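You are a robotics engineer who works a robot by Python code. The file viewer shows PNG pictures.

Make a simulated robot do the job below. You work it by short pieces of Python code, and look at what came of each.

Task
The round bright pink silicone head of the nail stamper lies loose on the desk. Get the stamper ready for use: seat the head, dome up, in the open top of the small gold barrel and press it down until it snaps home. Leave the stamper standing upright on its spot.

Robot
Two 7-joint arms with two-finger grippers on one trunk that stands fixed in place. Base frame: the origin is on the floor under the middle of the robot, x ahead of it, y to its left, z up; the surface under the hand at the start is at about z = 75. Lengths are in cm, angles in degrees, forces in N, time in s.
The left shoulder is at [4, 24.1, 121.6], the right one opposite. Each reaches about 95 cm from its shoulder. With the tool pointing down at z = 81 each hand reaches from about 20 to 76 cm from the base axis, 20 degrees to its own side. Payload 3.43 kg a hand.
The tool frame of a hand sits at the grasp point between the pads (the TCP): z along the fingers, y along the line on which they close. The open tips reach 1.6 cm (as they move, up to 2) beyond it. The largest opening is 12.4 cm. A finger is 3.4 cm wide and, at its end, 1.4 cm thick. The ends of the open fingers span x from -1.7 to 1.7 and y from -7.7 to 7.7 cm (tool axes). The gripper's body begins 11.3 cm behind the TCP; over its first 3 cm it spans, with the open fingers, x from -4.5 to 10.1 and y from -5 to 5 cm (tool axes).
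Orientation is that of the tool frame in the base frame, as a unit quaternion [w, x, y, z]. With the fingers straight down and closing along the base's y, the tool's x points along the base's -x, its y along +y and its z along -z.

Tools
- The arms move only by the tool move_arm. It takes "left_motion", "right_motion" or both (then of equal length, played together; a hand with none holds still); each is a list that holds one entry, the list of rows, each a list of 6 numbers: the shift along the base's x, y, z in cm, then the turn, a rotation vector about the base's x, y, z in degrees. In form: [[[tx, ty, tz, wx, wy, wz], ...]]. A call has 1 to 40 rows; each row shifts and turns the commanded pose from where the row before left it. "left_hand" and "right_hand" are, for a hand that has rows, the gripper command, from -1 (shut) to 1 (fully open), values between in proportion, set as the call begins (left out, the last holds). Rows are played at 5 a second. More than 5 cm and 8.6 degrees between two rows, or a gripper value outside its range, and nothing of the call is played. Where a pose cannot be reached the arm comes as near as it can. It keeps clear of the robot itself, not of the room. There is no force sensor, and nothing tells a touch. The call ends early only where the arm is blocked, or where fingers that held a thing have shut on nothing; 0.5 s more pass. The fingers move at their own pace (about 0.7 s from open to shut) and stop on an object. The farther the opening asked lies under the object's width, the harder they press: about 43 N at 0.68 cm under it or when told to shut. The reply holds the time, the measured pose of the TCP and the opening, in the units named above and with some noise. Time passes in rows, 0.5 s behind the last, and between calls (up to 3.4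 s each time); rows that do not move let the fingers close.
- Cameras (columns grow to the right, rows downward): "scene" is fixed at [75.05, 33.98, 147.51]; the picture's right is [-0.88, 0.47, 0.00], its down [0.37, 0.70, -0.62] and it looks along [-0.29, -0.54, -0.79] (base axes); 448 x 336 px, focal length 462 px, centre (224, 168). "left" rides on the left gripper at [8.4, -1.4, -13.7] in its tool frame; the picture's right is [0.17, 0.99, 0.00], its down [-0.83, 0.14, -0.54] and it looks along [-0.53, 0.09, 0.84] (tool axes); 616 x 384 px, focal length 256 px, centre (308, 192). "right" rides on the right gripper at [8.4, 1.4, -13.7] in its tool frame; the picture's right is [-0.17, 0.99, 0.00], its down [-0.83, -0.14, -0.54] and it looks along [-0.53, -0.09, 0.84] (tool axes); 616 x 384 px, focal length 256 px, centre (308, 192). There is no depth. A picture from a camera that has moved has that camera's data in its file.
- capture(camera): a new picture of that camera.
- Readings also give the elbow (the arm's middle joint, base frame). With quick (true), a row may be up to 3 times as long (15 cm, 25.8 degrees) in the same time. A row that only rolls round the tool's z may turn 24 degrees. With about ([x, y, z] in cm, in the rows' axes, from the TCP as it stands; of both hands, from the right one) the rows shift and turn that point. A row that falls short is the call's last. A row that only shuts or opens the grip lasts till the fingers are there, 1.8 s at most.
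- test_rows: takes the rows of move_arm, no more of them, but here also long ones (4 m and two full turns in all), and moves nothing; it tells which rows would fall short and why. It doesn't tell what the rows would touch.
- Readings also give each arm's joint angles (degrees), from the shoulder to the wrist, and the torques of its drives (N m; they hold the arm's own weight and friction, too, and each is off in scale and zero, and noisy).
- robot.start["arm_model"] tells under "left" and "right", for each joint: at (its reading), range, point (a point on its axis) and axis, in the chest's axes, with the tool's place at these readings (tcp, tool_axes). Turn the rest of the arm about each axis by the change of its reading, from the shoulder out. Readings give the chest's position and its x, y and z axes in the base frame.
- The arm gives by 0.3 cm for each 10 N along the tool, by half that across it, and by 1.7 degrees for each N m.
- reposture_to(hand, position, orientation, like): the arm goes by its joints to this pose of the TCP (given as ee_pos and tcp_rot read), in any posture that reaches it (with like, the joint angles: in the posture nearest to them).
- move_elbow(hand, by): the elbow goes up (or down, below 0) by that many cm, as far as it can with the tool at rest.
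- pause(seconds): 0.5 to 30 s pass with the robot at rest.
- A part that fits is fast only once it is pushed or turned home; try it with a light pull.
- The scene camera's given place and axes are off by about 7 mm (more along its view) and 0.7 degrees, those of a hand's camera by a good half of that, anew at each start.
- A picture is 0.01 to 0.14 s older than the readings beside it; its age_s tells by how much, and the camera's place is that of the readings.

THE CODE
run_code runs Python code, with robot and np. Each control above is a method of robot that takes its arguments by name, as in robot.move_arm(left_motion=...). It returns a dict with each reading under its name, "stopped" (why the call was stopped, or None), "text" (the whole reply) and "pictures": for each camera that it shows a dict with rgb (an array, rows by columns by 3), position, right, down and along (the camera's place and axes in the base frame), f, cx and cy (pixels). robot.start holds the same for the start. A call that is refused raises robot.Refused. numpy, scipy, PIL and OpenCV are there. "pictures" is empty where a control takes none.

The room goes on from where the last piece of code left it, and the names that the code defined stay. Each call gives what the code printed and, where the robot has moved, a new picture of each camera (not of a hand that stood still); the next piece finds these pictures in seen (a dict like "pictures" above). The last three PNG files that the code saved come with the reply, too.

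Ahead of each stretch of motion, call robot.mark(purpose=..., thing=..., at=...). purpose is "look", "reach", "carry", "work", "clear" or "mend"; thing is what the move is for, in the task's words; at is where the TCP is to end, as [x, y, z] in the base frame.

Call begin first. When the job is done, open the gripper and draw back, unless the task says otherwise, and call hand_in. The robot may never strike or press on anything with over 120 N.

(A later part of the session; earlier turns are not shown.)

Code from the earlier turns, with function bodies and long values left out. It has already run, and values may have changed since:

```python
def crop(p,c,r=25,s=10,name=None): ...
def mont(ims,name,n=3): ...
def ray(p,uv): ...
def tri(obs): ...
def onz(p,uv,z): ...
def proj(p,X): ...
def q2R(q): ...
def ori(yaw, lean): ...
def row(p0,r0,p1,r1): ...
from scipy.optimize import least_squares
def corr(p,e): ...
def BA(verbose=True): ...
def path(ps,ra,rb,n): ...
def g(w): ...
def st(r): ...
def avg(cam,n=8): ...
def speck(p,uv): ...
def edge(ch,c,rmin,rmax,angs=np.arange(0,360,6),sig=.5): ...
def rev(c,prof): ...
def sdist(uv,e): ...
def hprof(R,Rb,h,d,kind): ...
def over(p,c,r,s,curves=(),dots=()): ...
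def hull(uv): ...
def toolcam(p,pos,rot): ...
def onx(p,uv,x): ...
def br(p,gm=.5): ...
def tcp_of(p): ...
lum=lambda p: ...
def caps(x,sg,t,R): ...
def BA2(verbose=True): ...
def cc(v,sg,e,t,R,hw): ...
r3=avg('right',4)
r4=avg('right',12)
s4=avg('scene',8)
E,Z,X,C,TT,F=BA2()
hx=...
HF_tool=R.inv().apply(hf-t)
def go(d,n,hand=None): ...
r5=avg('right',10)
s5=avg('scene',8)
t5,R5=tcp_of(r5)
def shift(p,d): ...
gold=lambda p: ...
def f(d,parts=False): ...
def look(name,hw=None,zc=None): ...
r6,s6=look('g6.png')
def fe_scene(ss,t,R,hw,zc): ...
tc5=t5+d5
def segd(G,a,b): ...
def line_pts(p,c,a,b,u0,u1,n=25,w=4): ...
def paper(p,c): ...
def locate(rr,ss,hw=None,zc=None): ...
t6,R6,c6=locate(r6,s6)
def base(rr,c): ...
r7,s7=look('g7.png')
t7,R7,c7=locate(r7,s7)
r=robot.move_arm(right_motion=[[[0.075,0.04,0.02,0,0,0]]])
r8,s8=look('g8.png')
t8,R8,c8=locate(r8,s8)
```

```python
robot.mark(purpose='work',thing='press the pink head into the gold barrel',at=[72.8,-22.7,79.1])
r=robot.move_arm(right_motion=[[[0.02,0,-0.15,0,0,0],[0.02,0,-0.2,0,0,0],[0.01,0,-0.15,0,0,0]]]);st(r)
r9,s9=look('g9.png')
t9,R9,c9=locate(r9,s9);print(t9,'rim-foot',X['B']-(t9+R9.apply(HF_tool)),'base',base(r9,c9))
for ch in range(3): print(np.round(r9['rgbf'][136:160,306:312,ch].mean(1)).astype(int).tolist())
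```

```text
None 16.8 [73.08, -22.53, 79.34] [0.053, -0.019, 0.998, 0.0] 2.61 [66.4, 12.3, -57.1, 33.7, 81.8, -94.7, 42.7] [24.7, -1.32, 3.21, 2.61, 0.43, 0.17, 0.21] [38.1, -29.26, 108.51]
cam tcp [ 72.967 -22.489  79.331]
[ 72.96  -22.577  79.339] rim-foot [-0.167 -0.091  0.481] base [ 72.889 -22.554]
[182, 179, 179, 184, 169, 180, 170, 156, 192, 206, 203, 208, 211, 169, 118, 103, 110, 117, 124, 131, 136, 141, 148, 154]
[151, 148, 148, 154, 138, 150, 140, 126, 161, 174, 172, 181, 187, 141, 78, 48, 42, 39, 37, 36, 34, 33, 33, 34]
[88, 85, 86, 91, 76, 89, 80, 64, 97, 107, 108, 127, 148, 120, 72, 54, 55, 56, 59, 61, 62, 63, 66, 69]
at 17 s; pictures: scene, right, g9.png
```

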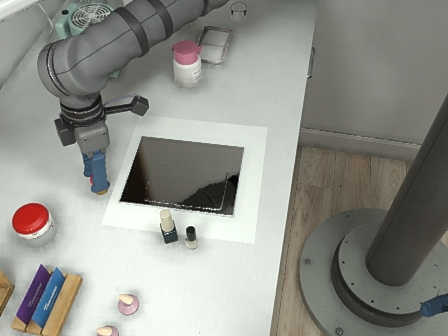

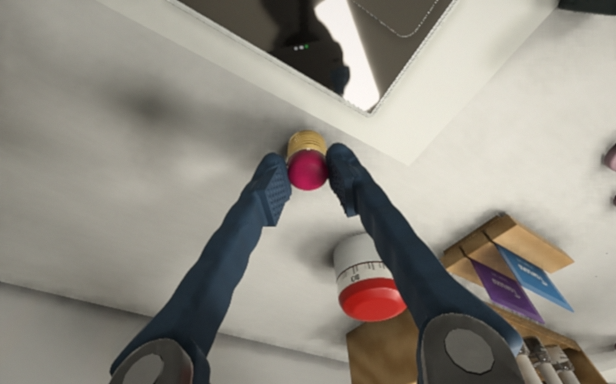

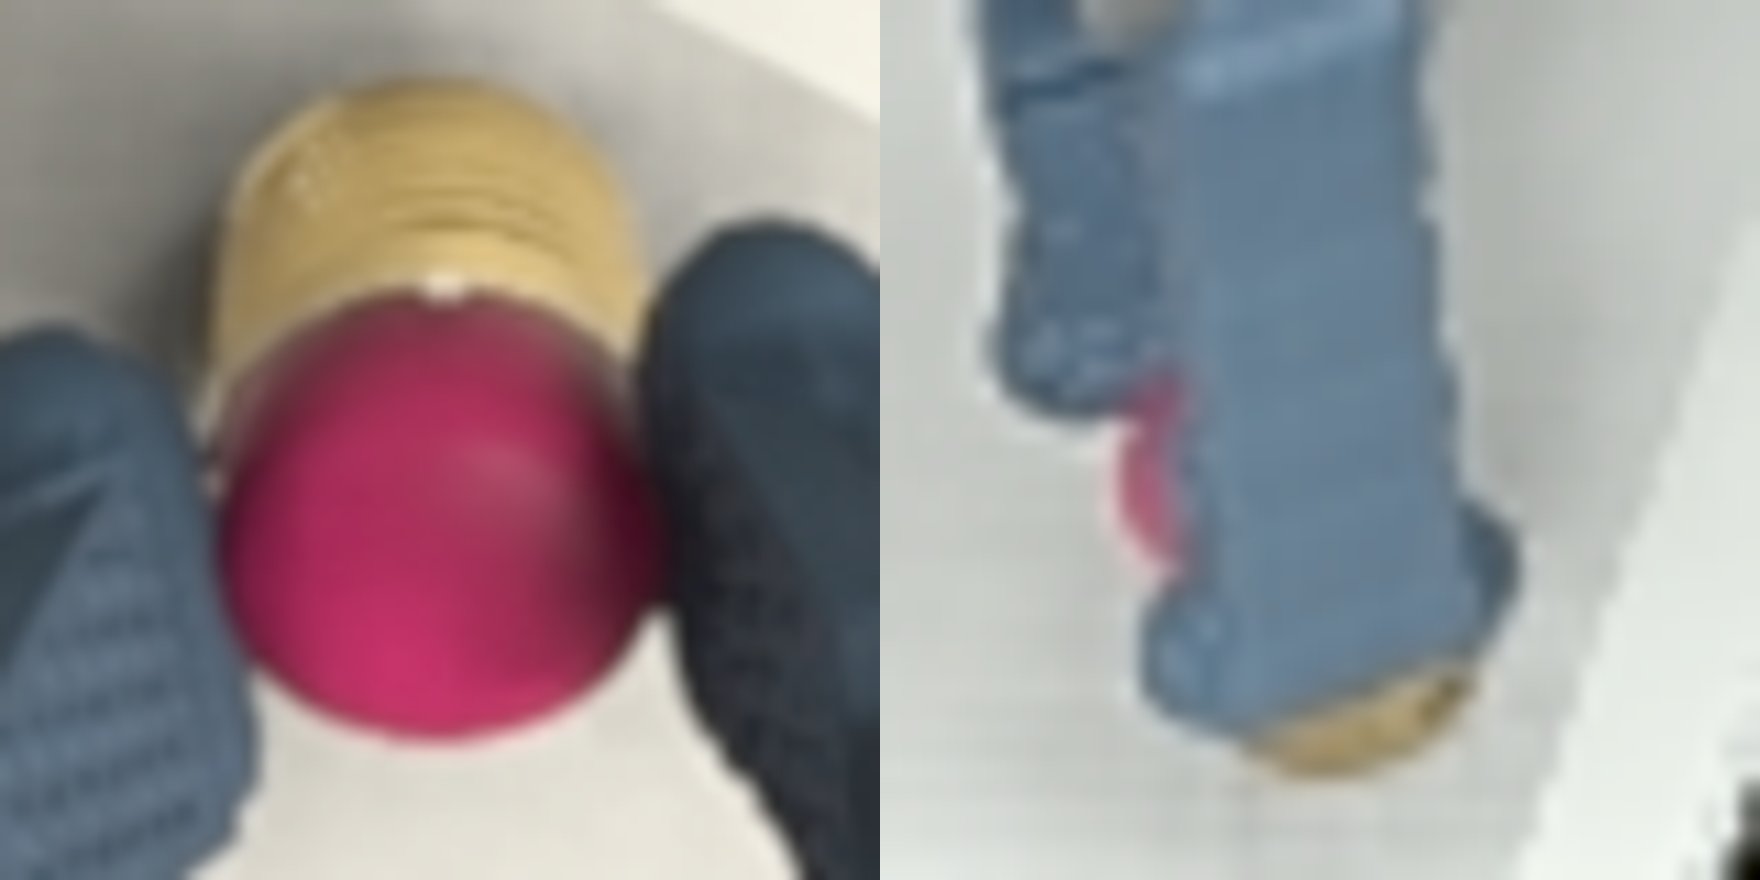

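```python
a2=np.arange(30,140,6)
e8=edge(r8['rgb'][...,1],(308.3,170.5),15,24,a2);e9=edge(r9['rgb'][...,1],(308.3,170.5),15,24,a2)
print(np.linalg.norm(e9-[308.3,170.5],axis=1)-np.linalg.norm(e8-[308.3,170.5],axis=1))
mont([crop(br(q,.7),(308,162),34,13) for q in (r8,r9)],'a8.png',2)
mont([crop(br(q,.7),(97,183),16,20) for q in (s4,s8,s9)],'b.png')
```

```text
[-0.1  -0.1  -0.1  -0.25 -0.5  -0.4  -0.5  -0.6  -0.6  -0.45 -0.4  -0.4
 -0.45 -0.65 -0.45 -0.45 -0.45 -0.35 -0.15]
at 17 s; pictures: a8.png, b.png
```

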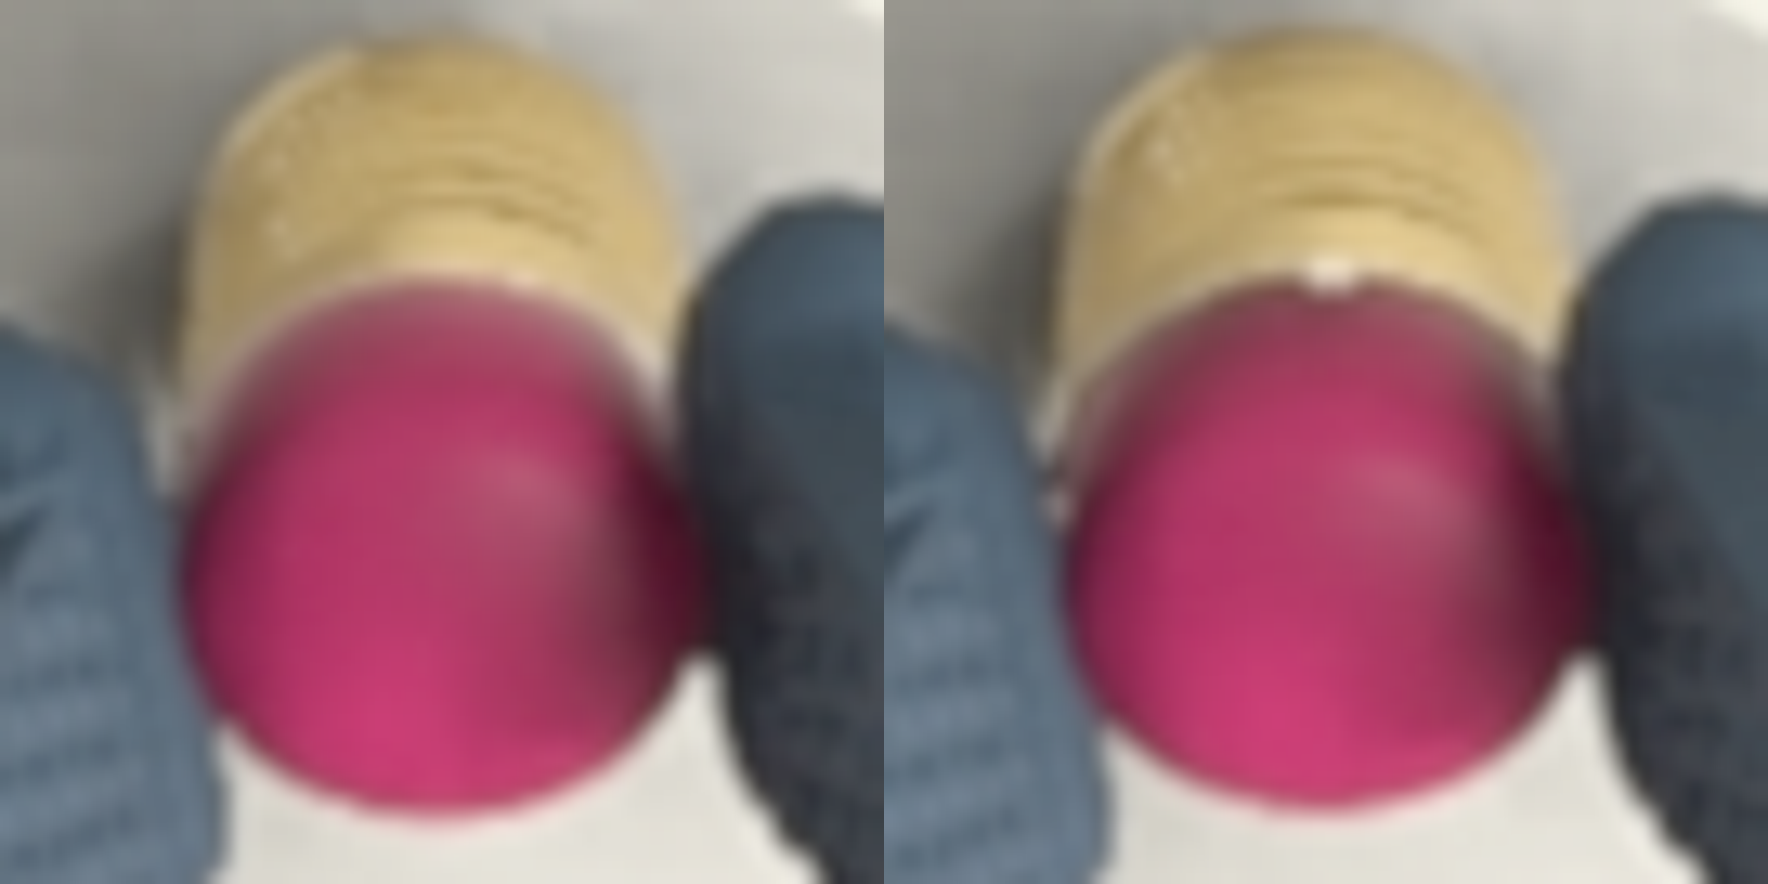

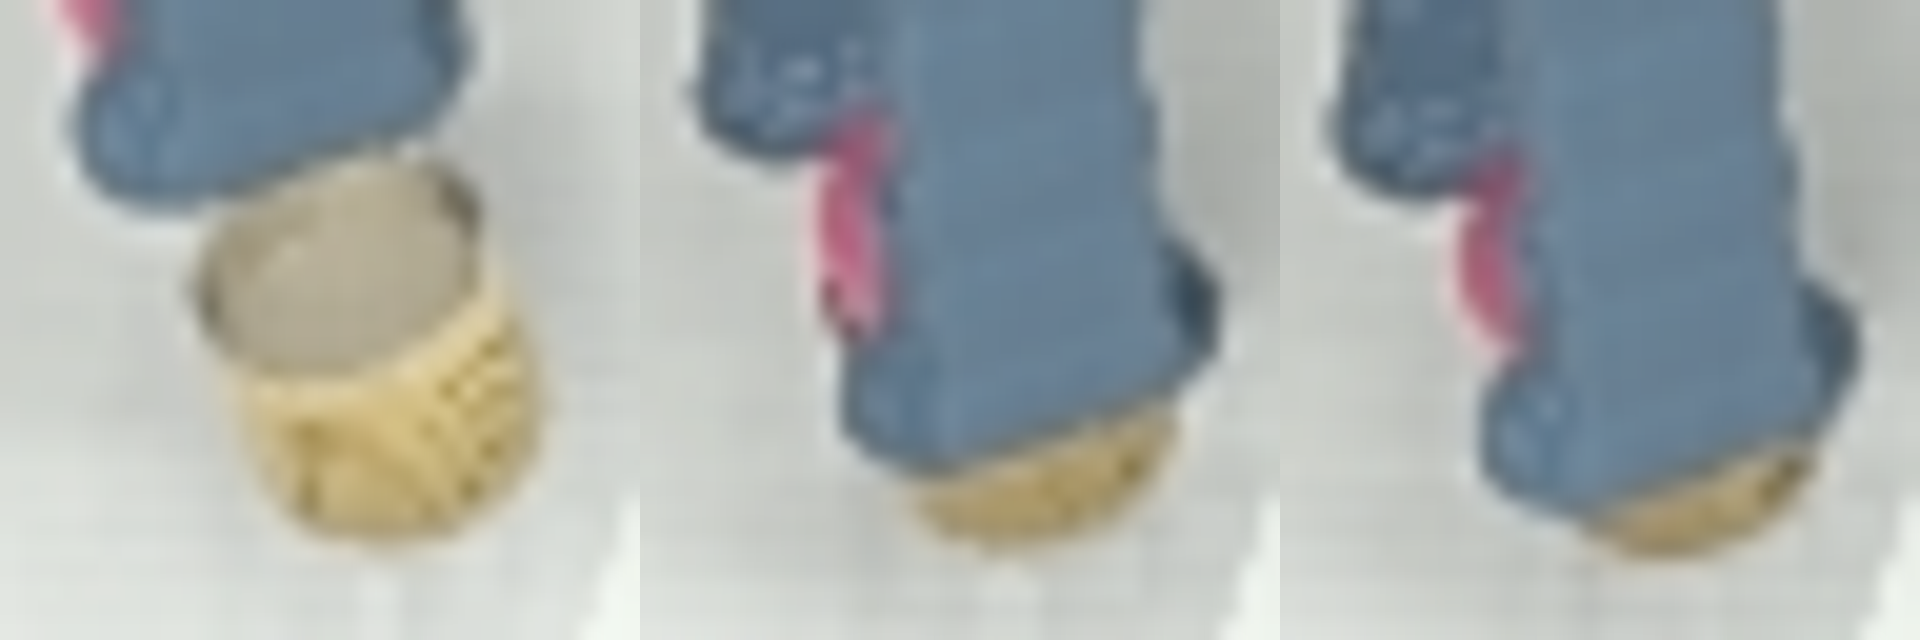

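```python
r=robot.move_arm(right_motion=[[[-0.06,-0.02,-0.12,0,0,0],[-0.03,-0.01,-0.16,0,0,0],[-0.01,0,-0.12,0,0,0]]]);st(r)
r10,s10=look('g10.png')
t10,R10,c10=locate(r10,s10);print(t10,'rim-foot',X['B']-(t10+R10.apply(HF_tool)),'base',base(r10,c10))
for ch in range(3): print(np.round(r10['rgbf'][136:160,306:312,ch].mean(1)).astype(int).tolist())
e10=edge(r10['rgb'][...,1],(308.3,170.5),15,24,a2)
print(np.linalg.norm(e10-[308.3,170.5],axis=1)-np.linalg.norm(e8-[308.3,170.5],axis=1))
```

```text
None 17.6 [72.84, -22.49, 79.33] [0.054, -0.02, 0.998, 0.0] 2.61 [66.2, 12.4, -57.1, 34.0, 81.7, -94.5, 42.8] [21.03, -0.54, 2.74, 1.18, 0.32, 0.12, 0.25] [37.78, -29.27, 108.15]
cam tcp [ 72.94  -22.434  79.363]
[ 72.918 -22.538  79.238] rim-foot [-0.133 -0.13   0.581] base [ 72.869 -22.529]
[174, 179, 176, 175, 186, 168, 177, 179, 160, 191, 207, 207, 210, 205, 158, 107, 96, 104, 110, 118, 126, 133, 142, 150]
[144, 149, 144, 143, 154, 137, 146, 149, 130, 159, 175, 175, 179, 176, 127, 68, 44, 41, 37, 36, 35, 33, 33, 33]
[82, 85, 81, 80, 91, 74, 84, 87, 68, 95, 107, 107, 118, 130, 100, 59, 48, 52, 53, 55, 58, 60, 64, 67]
[-0.35 -0.5  -0.55 -0.65 -0.9  -0.65 -0.8  -0.7  -0.8  -0.65 -0.5  -0.55
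 -0.4  -0.65 -0.3  -0.45 -0.4  -0.2  -0.05]
at 18 s; pictures: scene, g10.png
```

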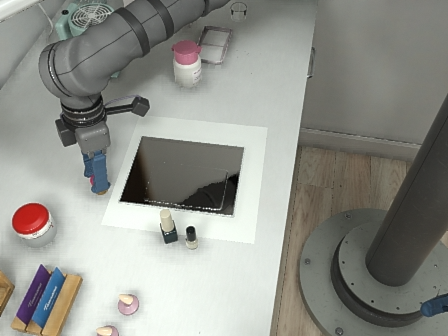

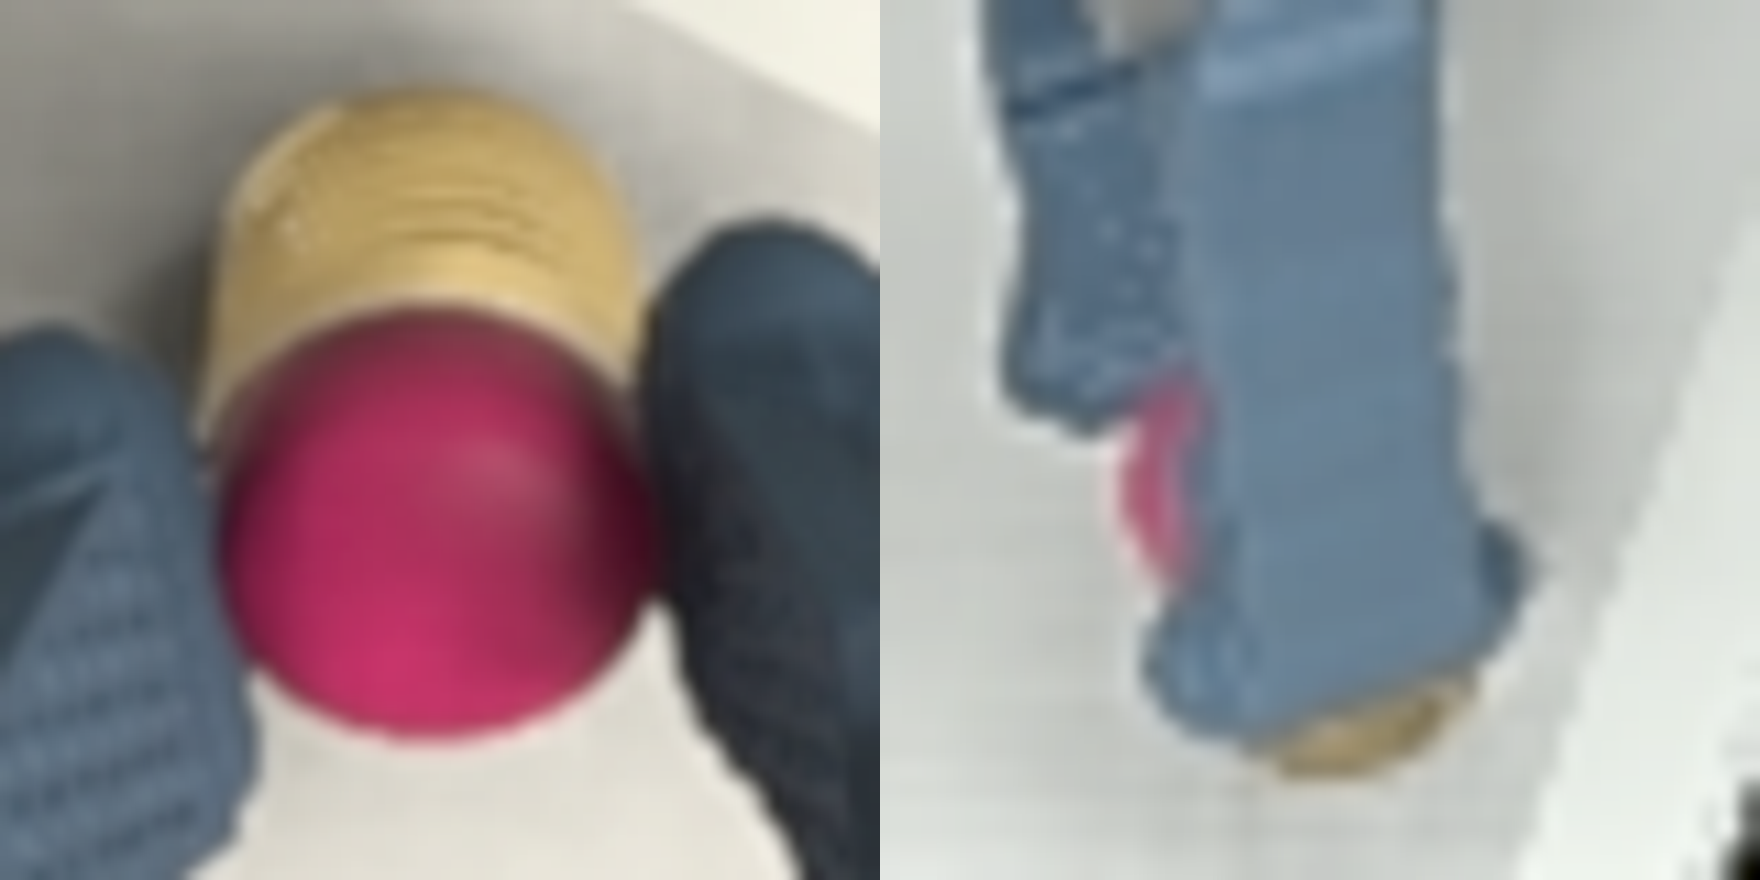

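```python
robot.mark(purpose='reach',thing='dome of the pink head, to press it home',at=[72.8,-22.55,81.8])
r=robot.move_arm(right_motion=[[[0,0,0.33,0,0,0],[0]*6,[0]*6,[0,0,0.4,0,0,0],[0,0,0.9,0,0,0],[0,0,0.9,0,0,0],[0,0,0.4,0,0,0]]],right_hand=g(3.6));st(r)
r11,s11=look('g11.png')
t11,R11,c11=locate(r11,s11,hw=2.6,zc=1.19);print(t11,'base',base(r11,c11))
```

```text
None 19.5 [72.77, -22.65, 81.8] [0.053, -0.02, 0.998, -0.001] 3.55 [66.6, 14.4, -56.1, 39.3, 83.5, -99.4, 46.9] [27.56, 0.28, 4.68, 4.26, 0.35, -0.01, 0.29] [37.82, -30.37, 108.86]
cam tcp [ 72.93  -22.561  81.961]
[ 72.841 -22.634  81.709] base [ 72.875 -22.562]
at 20 s; pictures: scene, right, g11.png
```

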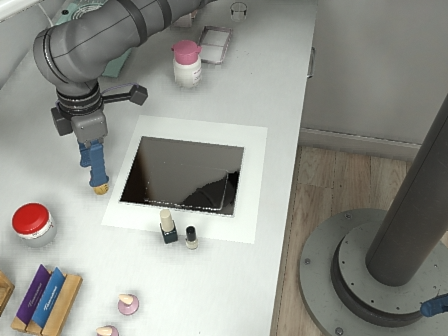

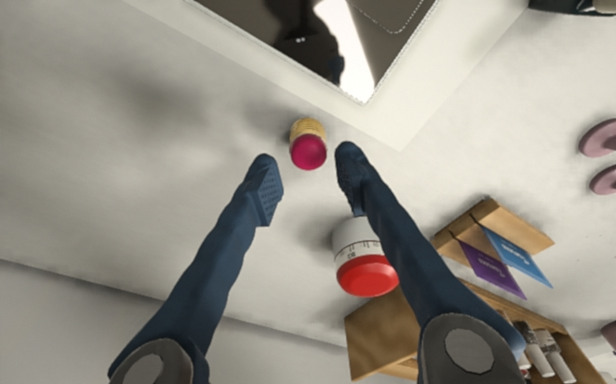

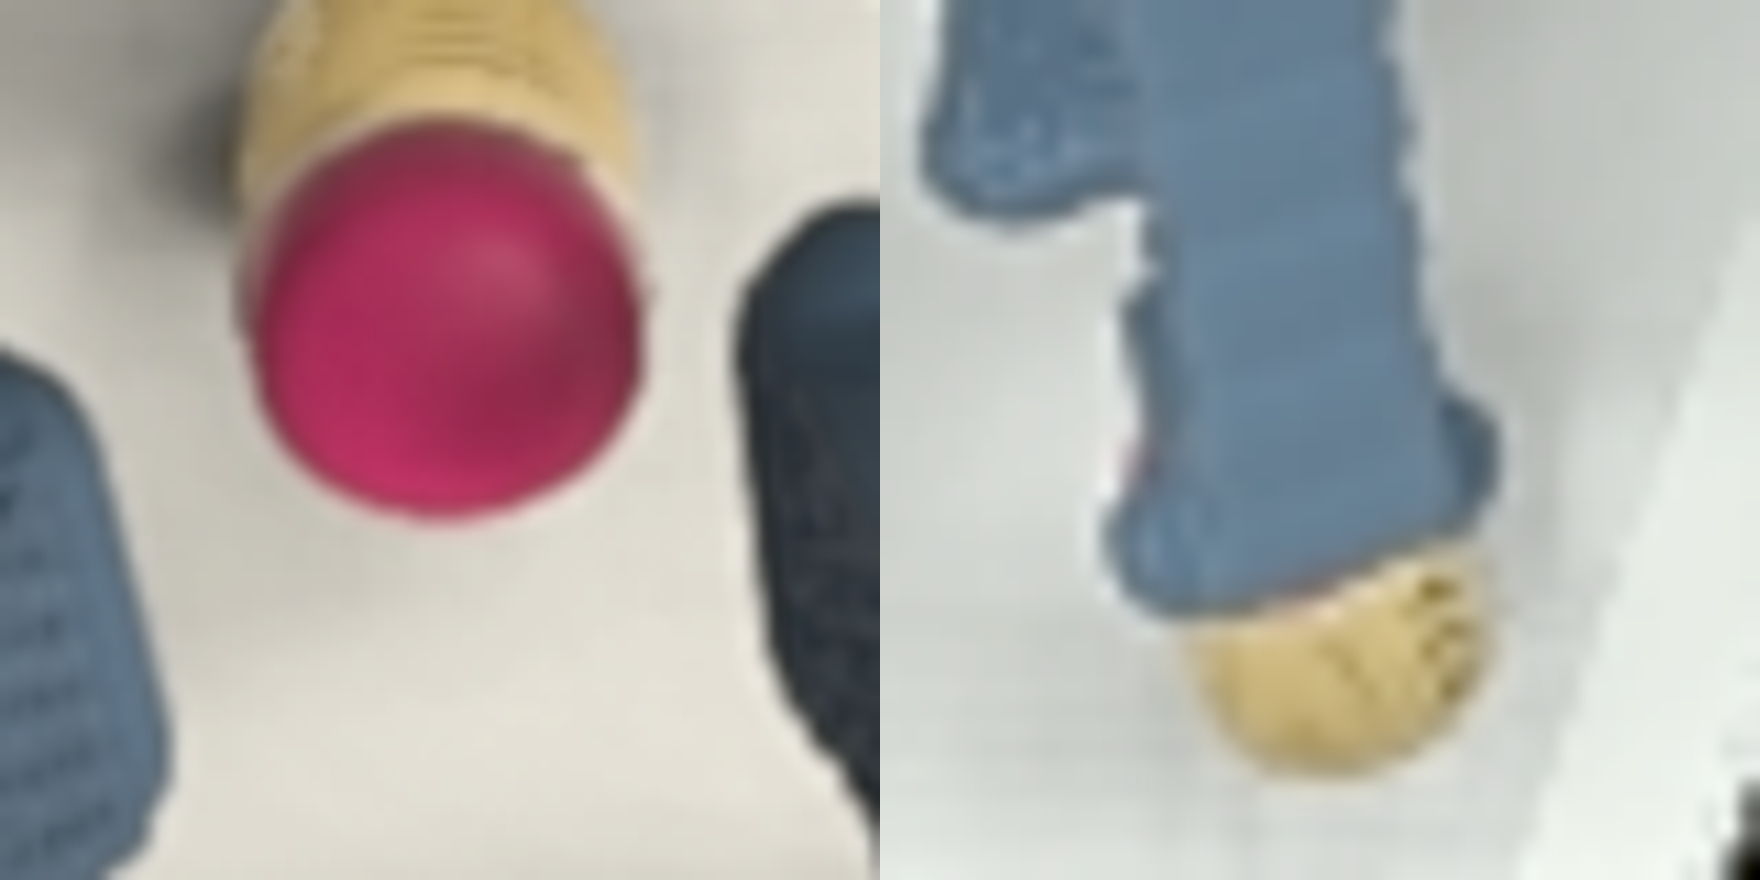

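```python
def depth(rr,c,name):
    uv=proj(c,[72.9,-22.6,X['B'][2]])[0]
    er=edge(rr['rgb'][...,1],uv,12,22,np.arange(-150,-28,5))
    bxy=least_squares(lambda x:sdist(proj(c,rev([x[0],x[1],X['B'][2]],[(1.32,0)])),er),[72.9,-22.6],loss='soft_l1',f_scale=.3).x
    ed=edge(rr['rgb'][...,1],uv+[0,3],11,23,np.arange(20,162,6))
    s=least_squares(lambda x:sdist(proj(c,rev([bxy[0],bxy[1]+x[1],X['B'][2]-x[0]],hprof(hx[2]+x[2],*hx[3:6],0))),ed)*1,[.5,0,0],loss='soft_l1',f_scale=.3)
    s1_=least_squares(lambda x:sdist(proj(c,rev([bxy[0],bxy[1]+x[1],X['B'][2]-x[0]],hprof(1.32,*hx[3:6],0))),ed)*1,[.5,0],loss='soft_l1',f_scale=.3)
    print('rim',bxy,'depth,dy,dR',s.x,'fixed R',s1_.x)
    x=s1_.x
    mont([over(rr,uv,32,14,[proj(c,rev([bxy[0],bxy[1],X['B'][2]],[(1.32,0)])),hull(proj(c,rev([bxy[0],bxy[1]+x[1],X['B'][2]-x[0]],hprof(1.32,*hx[3:6],0))))],[er,ed]),crop(rr,uv,32,14)],name,2)
    return bxy,x
bxy,dx=depth(r11,c11,'d11.png')
print('caps centre closed',t11+R11.apply([0,0,1.0]))
# socket depth from r4
ef=edge(-r4['rgb'][...,1].astype(float),(308,133),10,16,np.arange(40,100,6))
print(least_squares(lambda x:sdist(proj(C['r4'],rev(X['B'],[(1.33,-x[0])])),ef),[.8]).x)
```

```text
rim [ 72.893 -22.53 ] depth,dy,dR [ 0.432 -0.02   0.004] fixed R [ 0.454 -0.02 ]
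caps centre closed [ 72.949 -22.632  80.715]
[0.914]
at 20 s; pictures: d11.png
```

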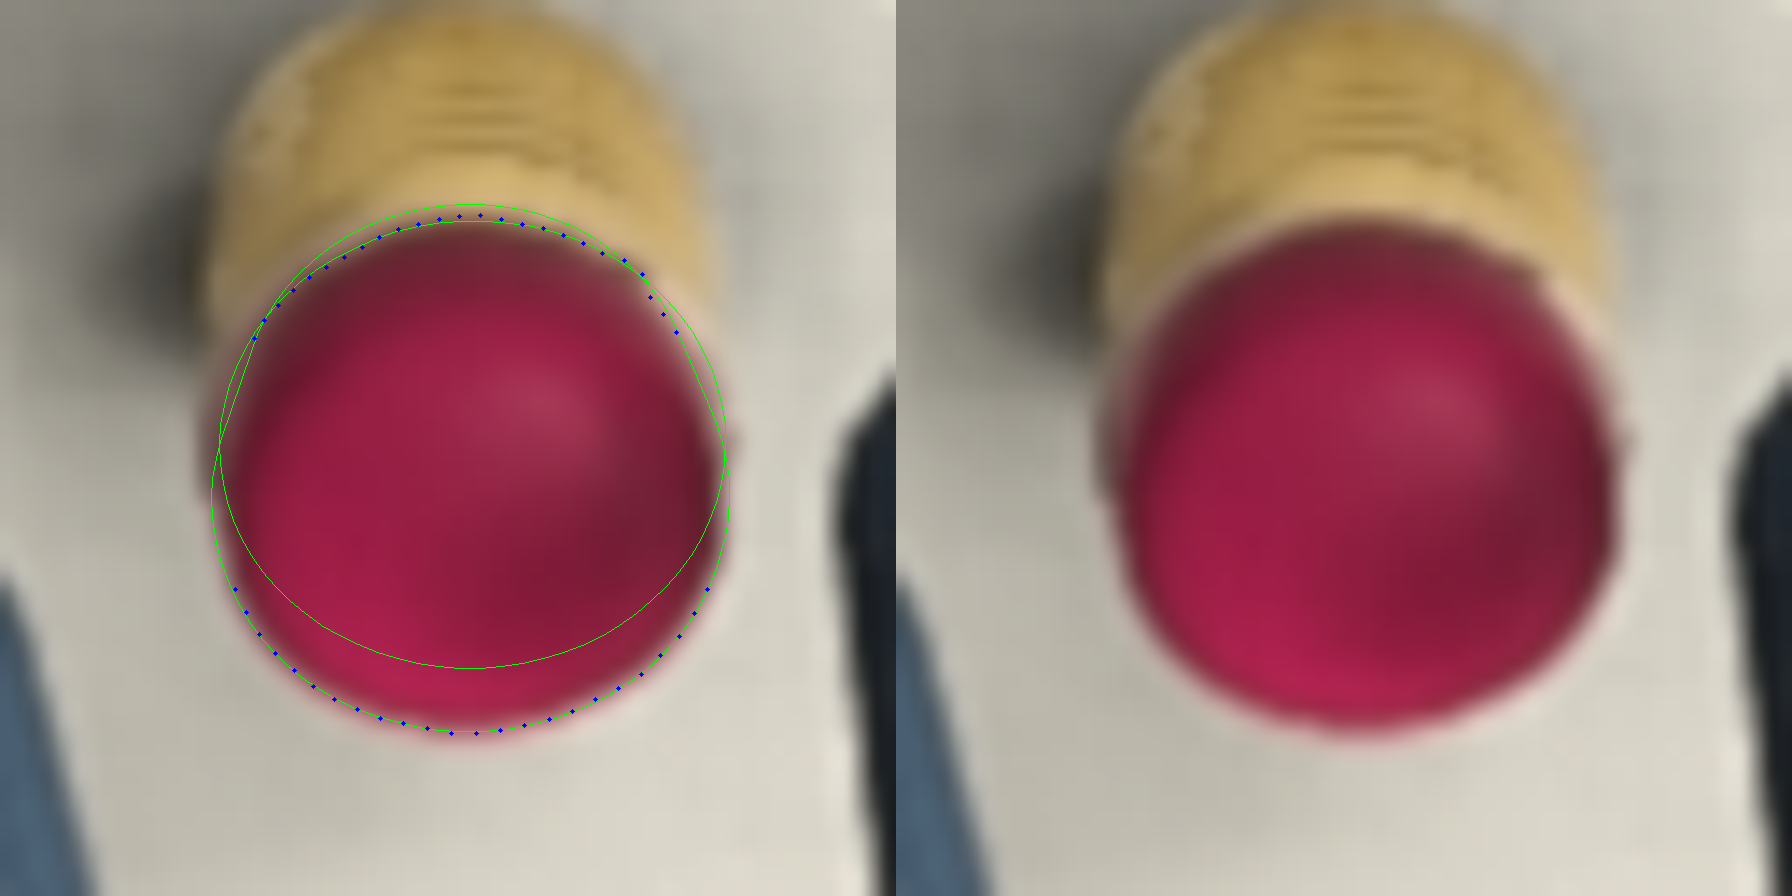

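```python
robot.mark(purpose='work',thing='press the pink head down until it snaps home',at=[72.8,-22.55,79.9])
r=robot.move_arm(right_motion=[[[0,0.02,-0.1,0,0,0],[0,0.02,-0.2,0,0,0],[0,0.02,-0.3,0,0,0],[0,0,-0.35,0,0,0],[0,0,-0.3,0,0,0],[0,0,-0.25,0,0,0],[0,0,-0.2,0,0,0],[0,0,-0.15,0,0,0]]],right_hand=-1);st(r)
r12,s12=look('g12.png')
t12,R12,c12=locate(r12,s12,hw=.78,zc=.92);print(t12,'base',base(r12,c12))
```

```text
None 21.5 [72.7, -22.58, 80.23] [0.054, -0.02, 0.998, 0.0] 0.0 [65.9, 13.6, -56.3, 37.2, 82.1, -96.8, 44.9] [23.17, 0.76, 3.81, 2.69, 0.13, 0.3, 0.2] [38.05, -30.38, 108.4]
cam tcp [ 72.709 -22.537  80.238]
[ 72.792 -22.559  80.232] base [ 72.899 -22.532]
at 21 s; pictures: scene, right, g12.png
```

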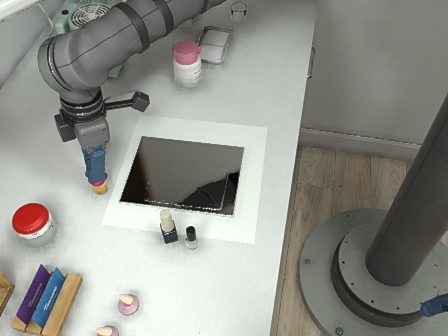

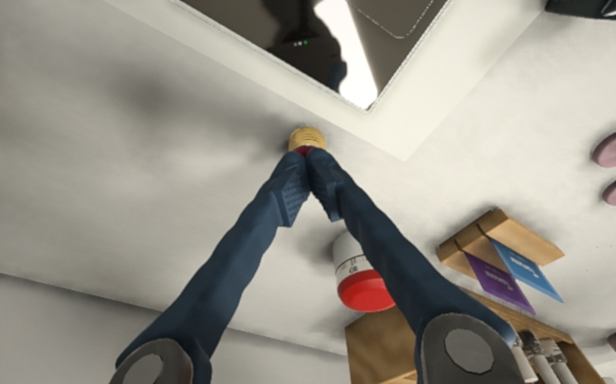

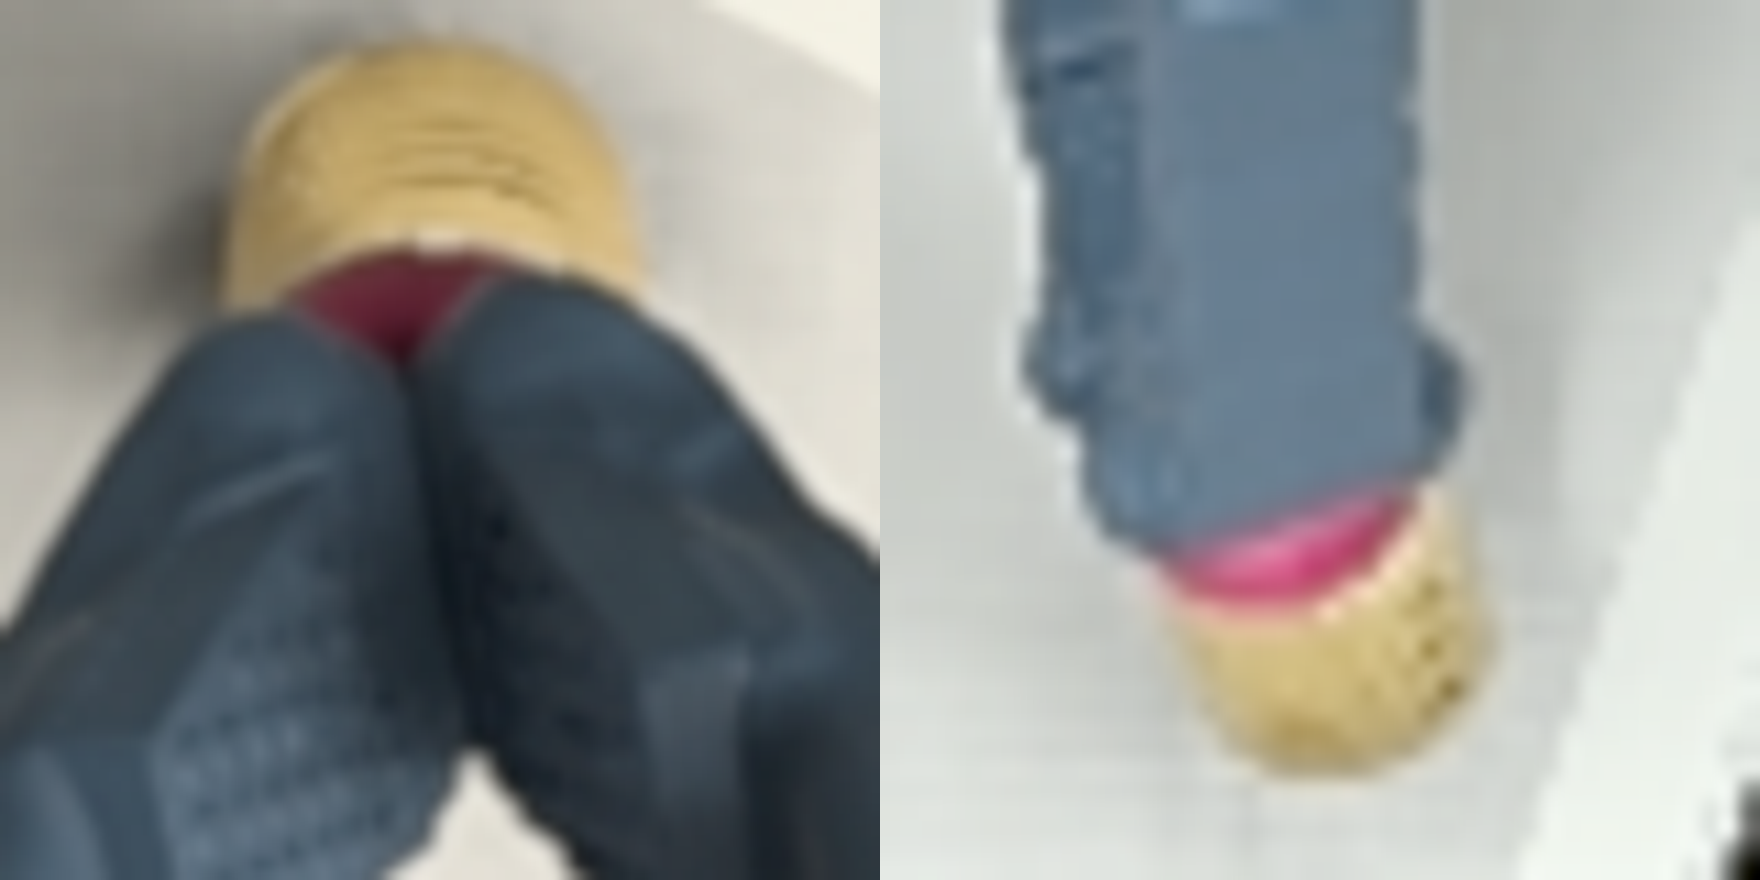

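```python
r=robot.move_arm(right_motion=[[[0.01,0,-0.2,0,0,0],[0.01,0,-0.2,0,0,0],[0.01,0,-0.15,0,0,0]]]);st(r)
r13,s13=look('g13.png')
t13,R13,c13=locate(r13,s13,hw=.78,zc=.92);print(t13,'base',base(r13,c13))
```

```text
None 22.3 [72.84, -22.64, 79.77] [0.053, -0.02, 0.998, 0.0] 0.0 [65.9, 13.0, -56.3, 35.6, 81.6, -95.7, 43.8] [22.64, -1.03, 2.93, 2.4, 0.27, 0.44, 0.16] [37.83, -29.93, 108.51]
cam tcp [ 72.856 -22.517  79.849]
[ 72.855 -22.614  79.739] base [ 73.084 -22.565]
at 22 s; pictures: scene, right, g13.png
```

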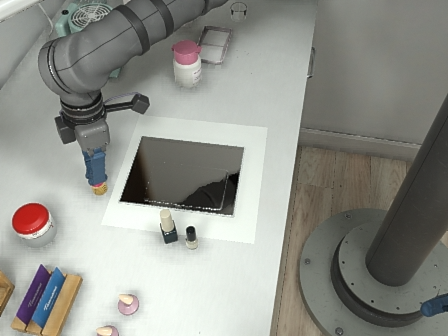

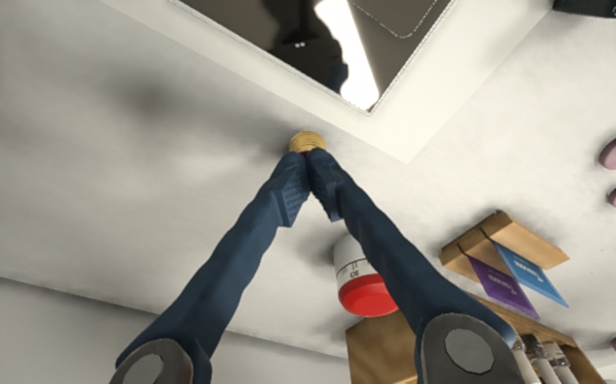

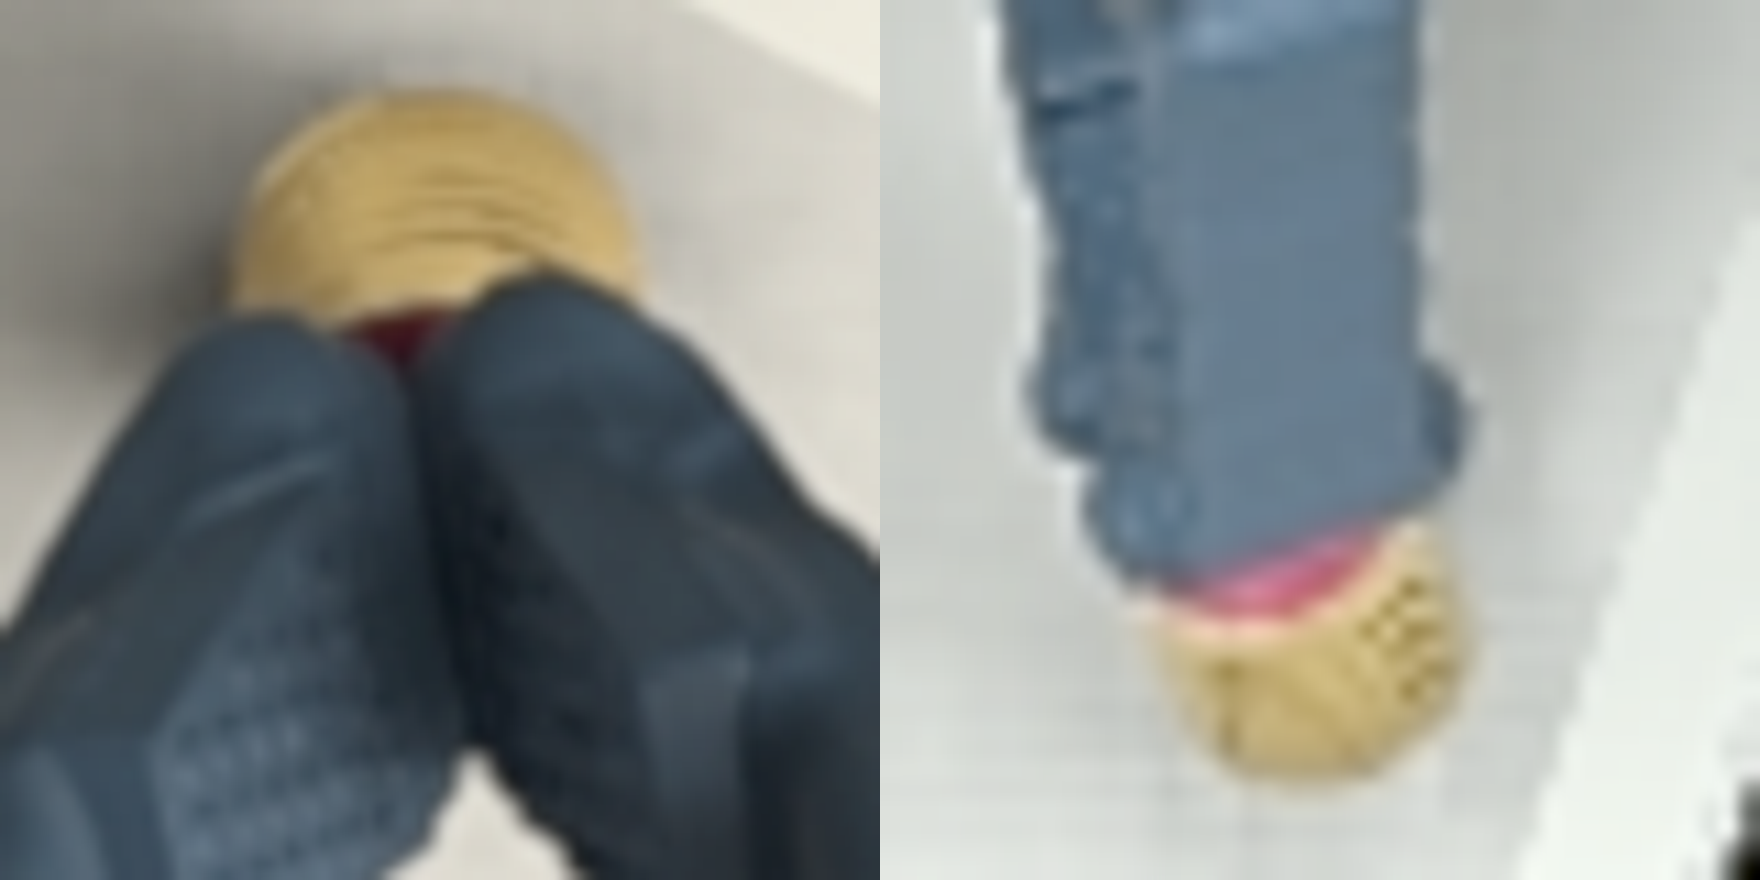

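```python
r=robot.move_arm(right_motion=[[[0.01,0,-0.2,0,0,0],[0.01,0,-0.2,0,0,0]]]);st(r)
r14,s14=look('g14.png')
t14,R14,c14=locate(r14,s14,hw=.78,zc=.92);print(t14,'base',base(r14,c14))
```

```text
None 23.0 [73.07, -22.6, 79.77] [0.056, -0.02, 0.998, 0.0] 0.0 [66.1, 12.6, -56.2, 34.7, 81.3, -95.2, 43.2] [17.57, -0.29, 1.84, 1.45, 0.41, 0.59, 0.18] [38.12, -29.37, 108.76]
cam tcp [ 72.976 -22.476  79.783]
[ 72.967 -22.586  79.744] base [ 73.179 -22.553]
at 23 s; pictures: scene, g14.png
```

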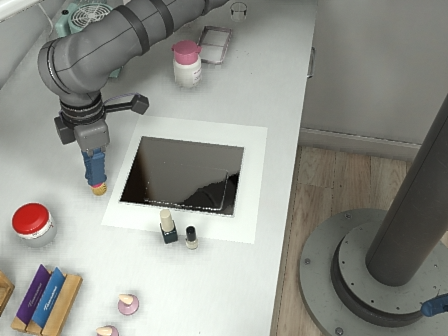

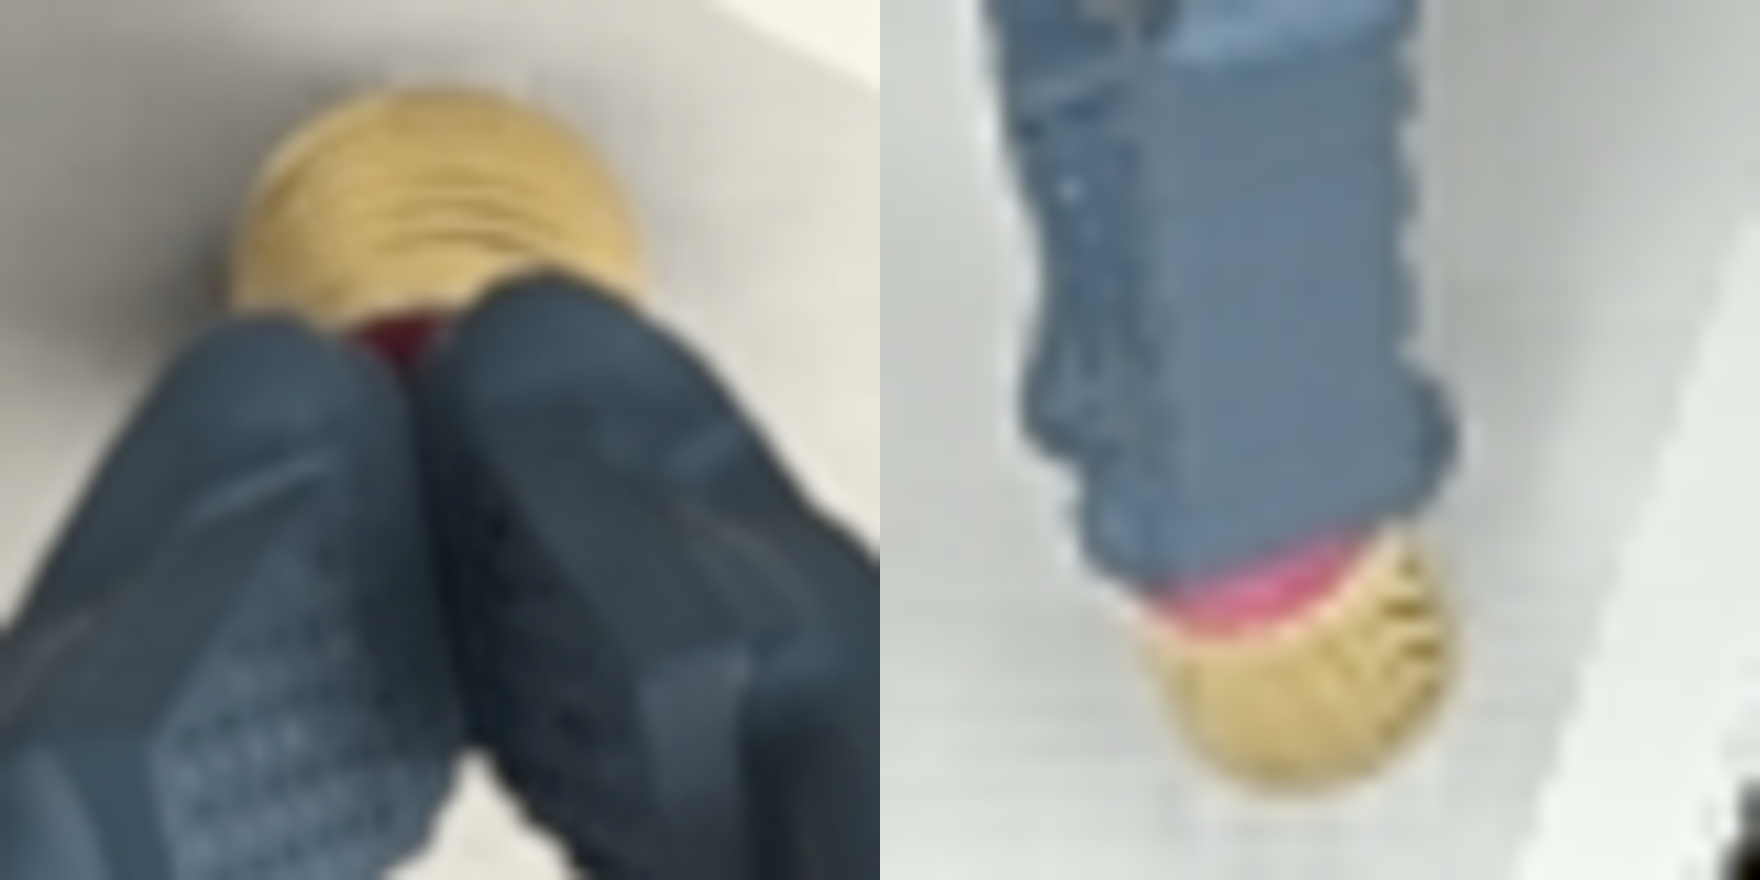

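```python
robot.mark(purpose='clear',thing='nail stamper',at=[72.7,-22.6,83.2])
r=go([-0.1,0,4.2],7)
r15,s15=look('g15.png')
t15,R15,c15=locate(r15,s15,hw=.78,zc=.92);print(t15,'base',base(r15,c15))
depth(r15,c15,'d15.png')
```

```text
None 24.7 [72.64, -22.57, 83.11] [0.053, -0.019, 0.998, -0.001] 0.0 [67.5, 15.4, -57.6, 41.3, 85.8, -101.0, 48.9] [27.17, -0.16, 4.79, 3.26, 0.28, 0.11, 0.11] [37.82, -31.49, 109.38]
cam tcp [ 72.916 -22.541  83.007]
[ 72.759 -22.525  82.998] base [ 73.149 -22.598]
rim [ 73.222 -22.604] depth,dy,dR [ 0.764 -0.043 -0.488] fixed R [ 1.717 -0.122]
at 25 s; pictures: scene, right, g15.png, d15.png
```

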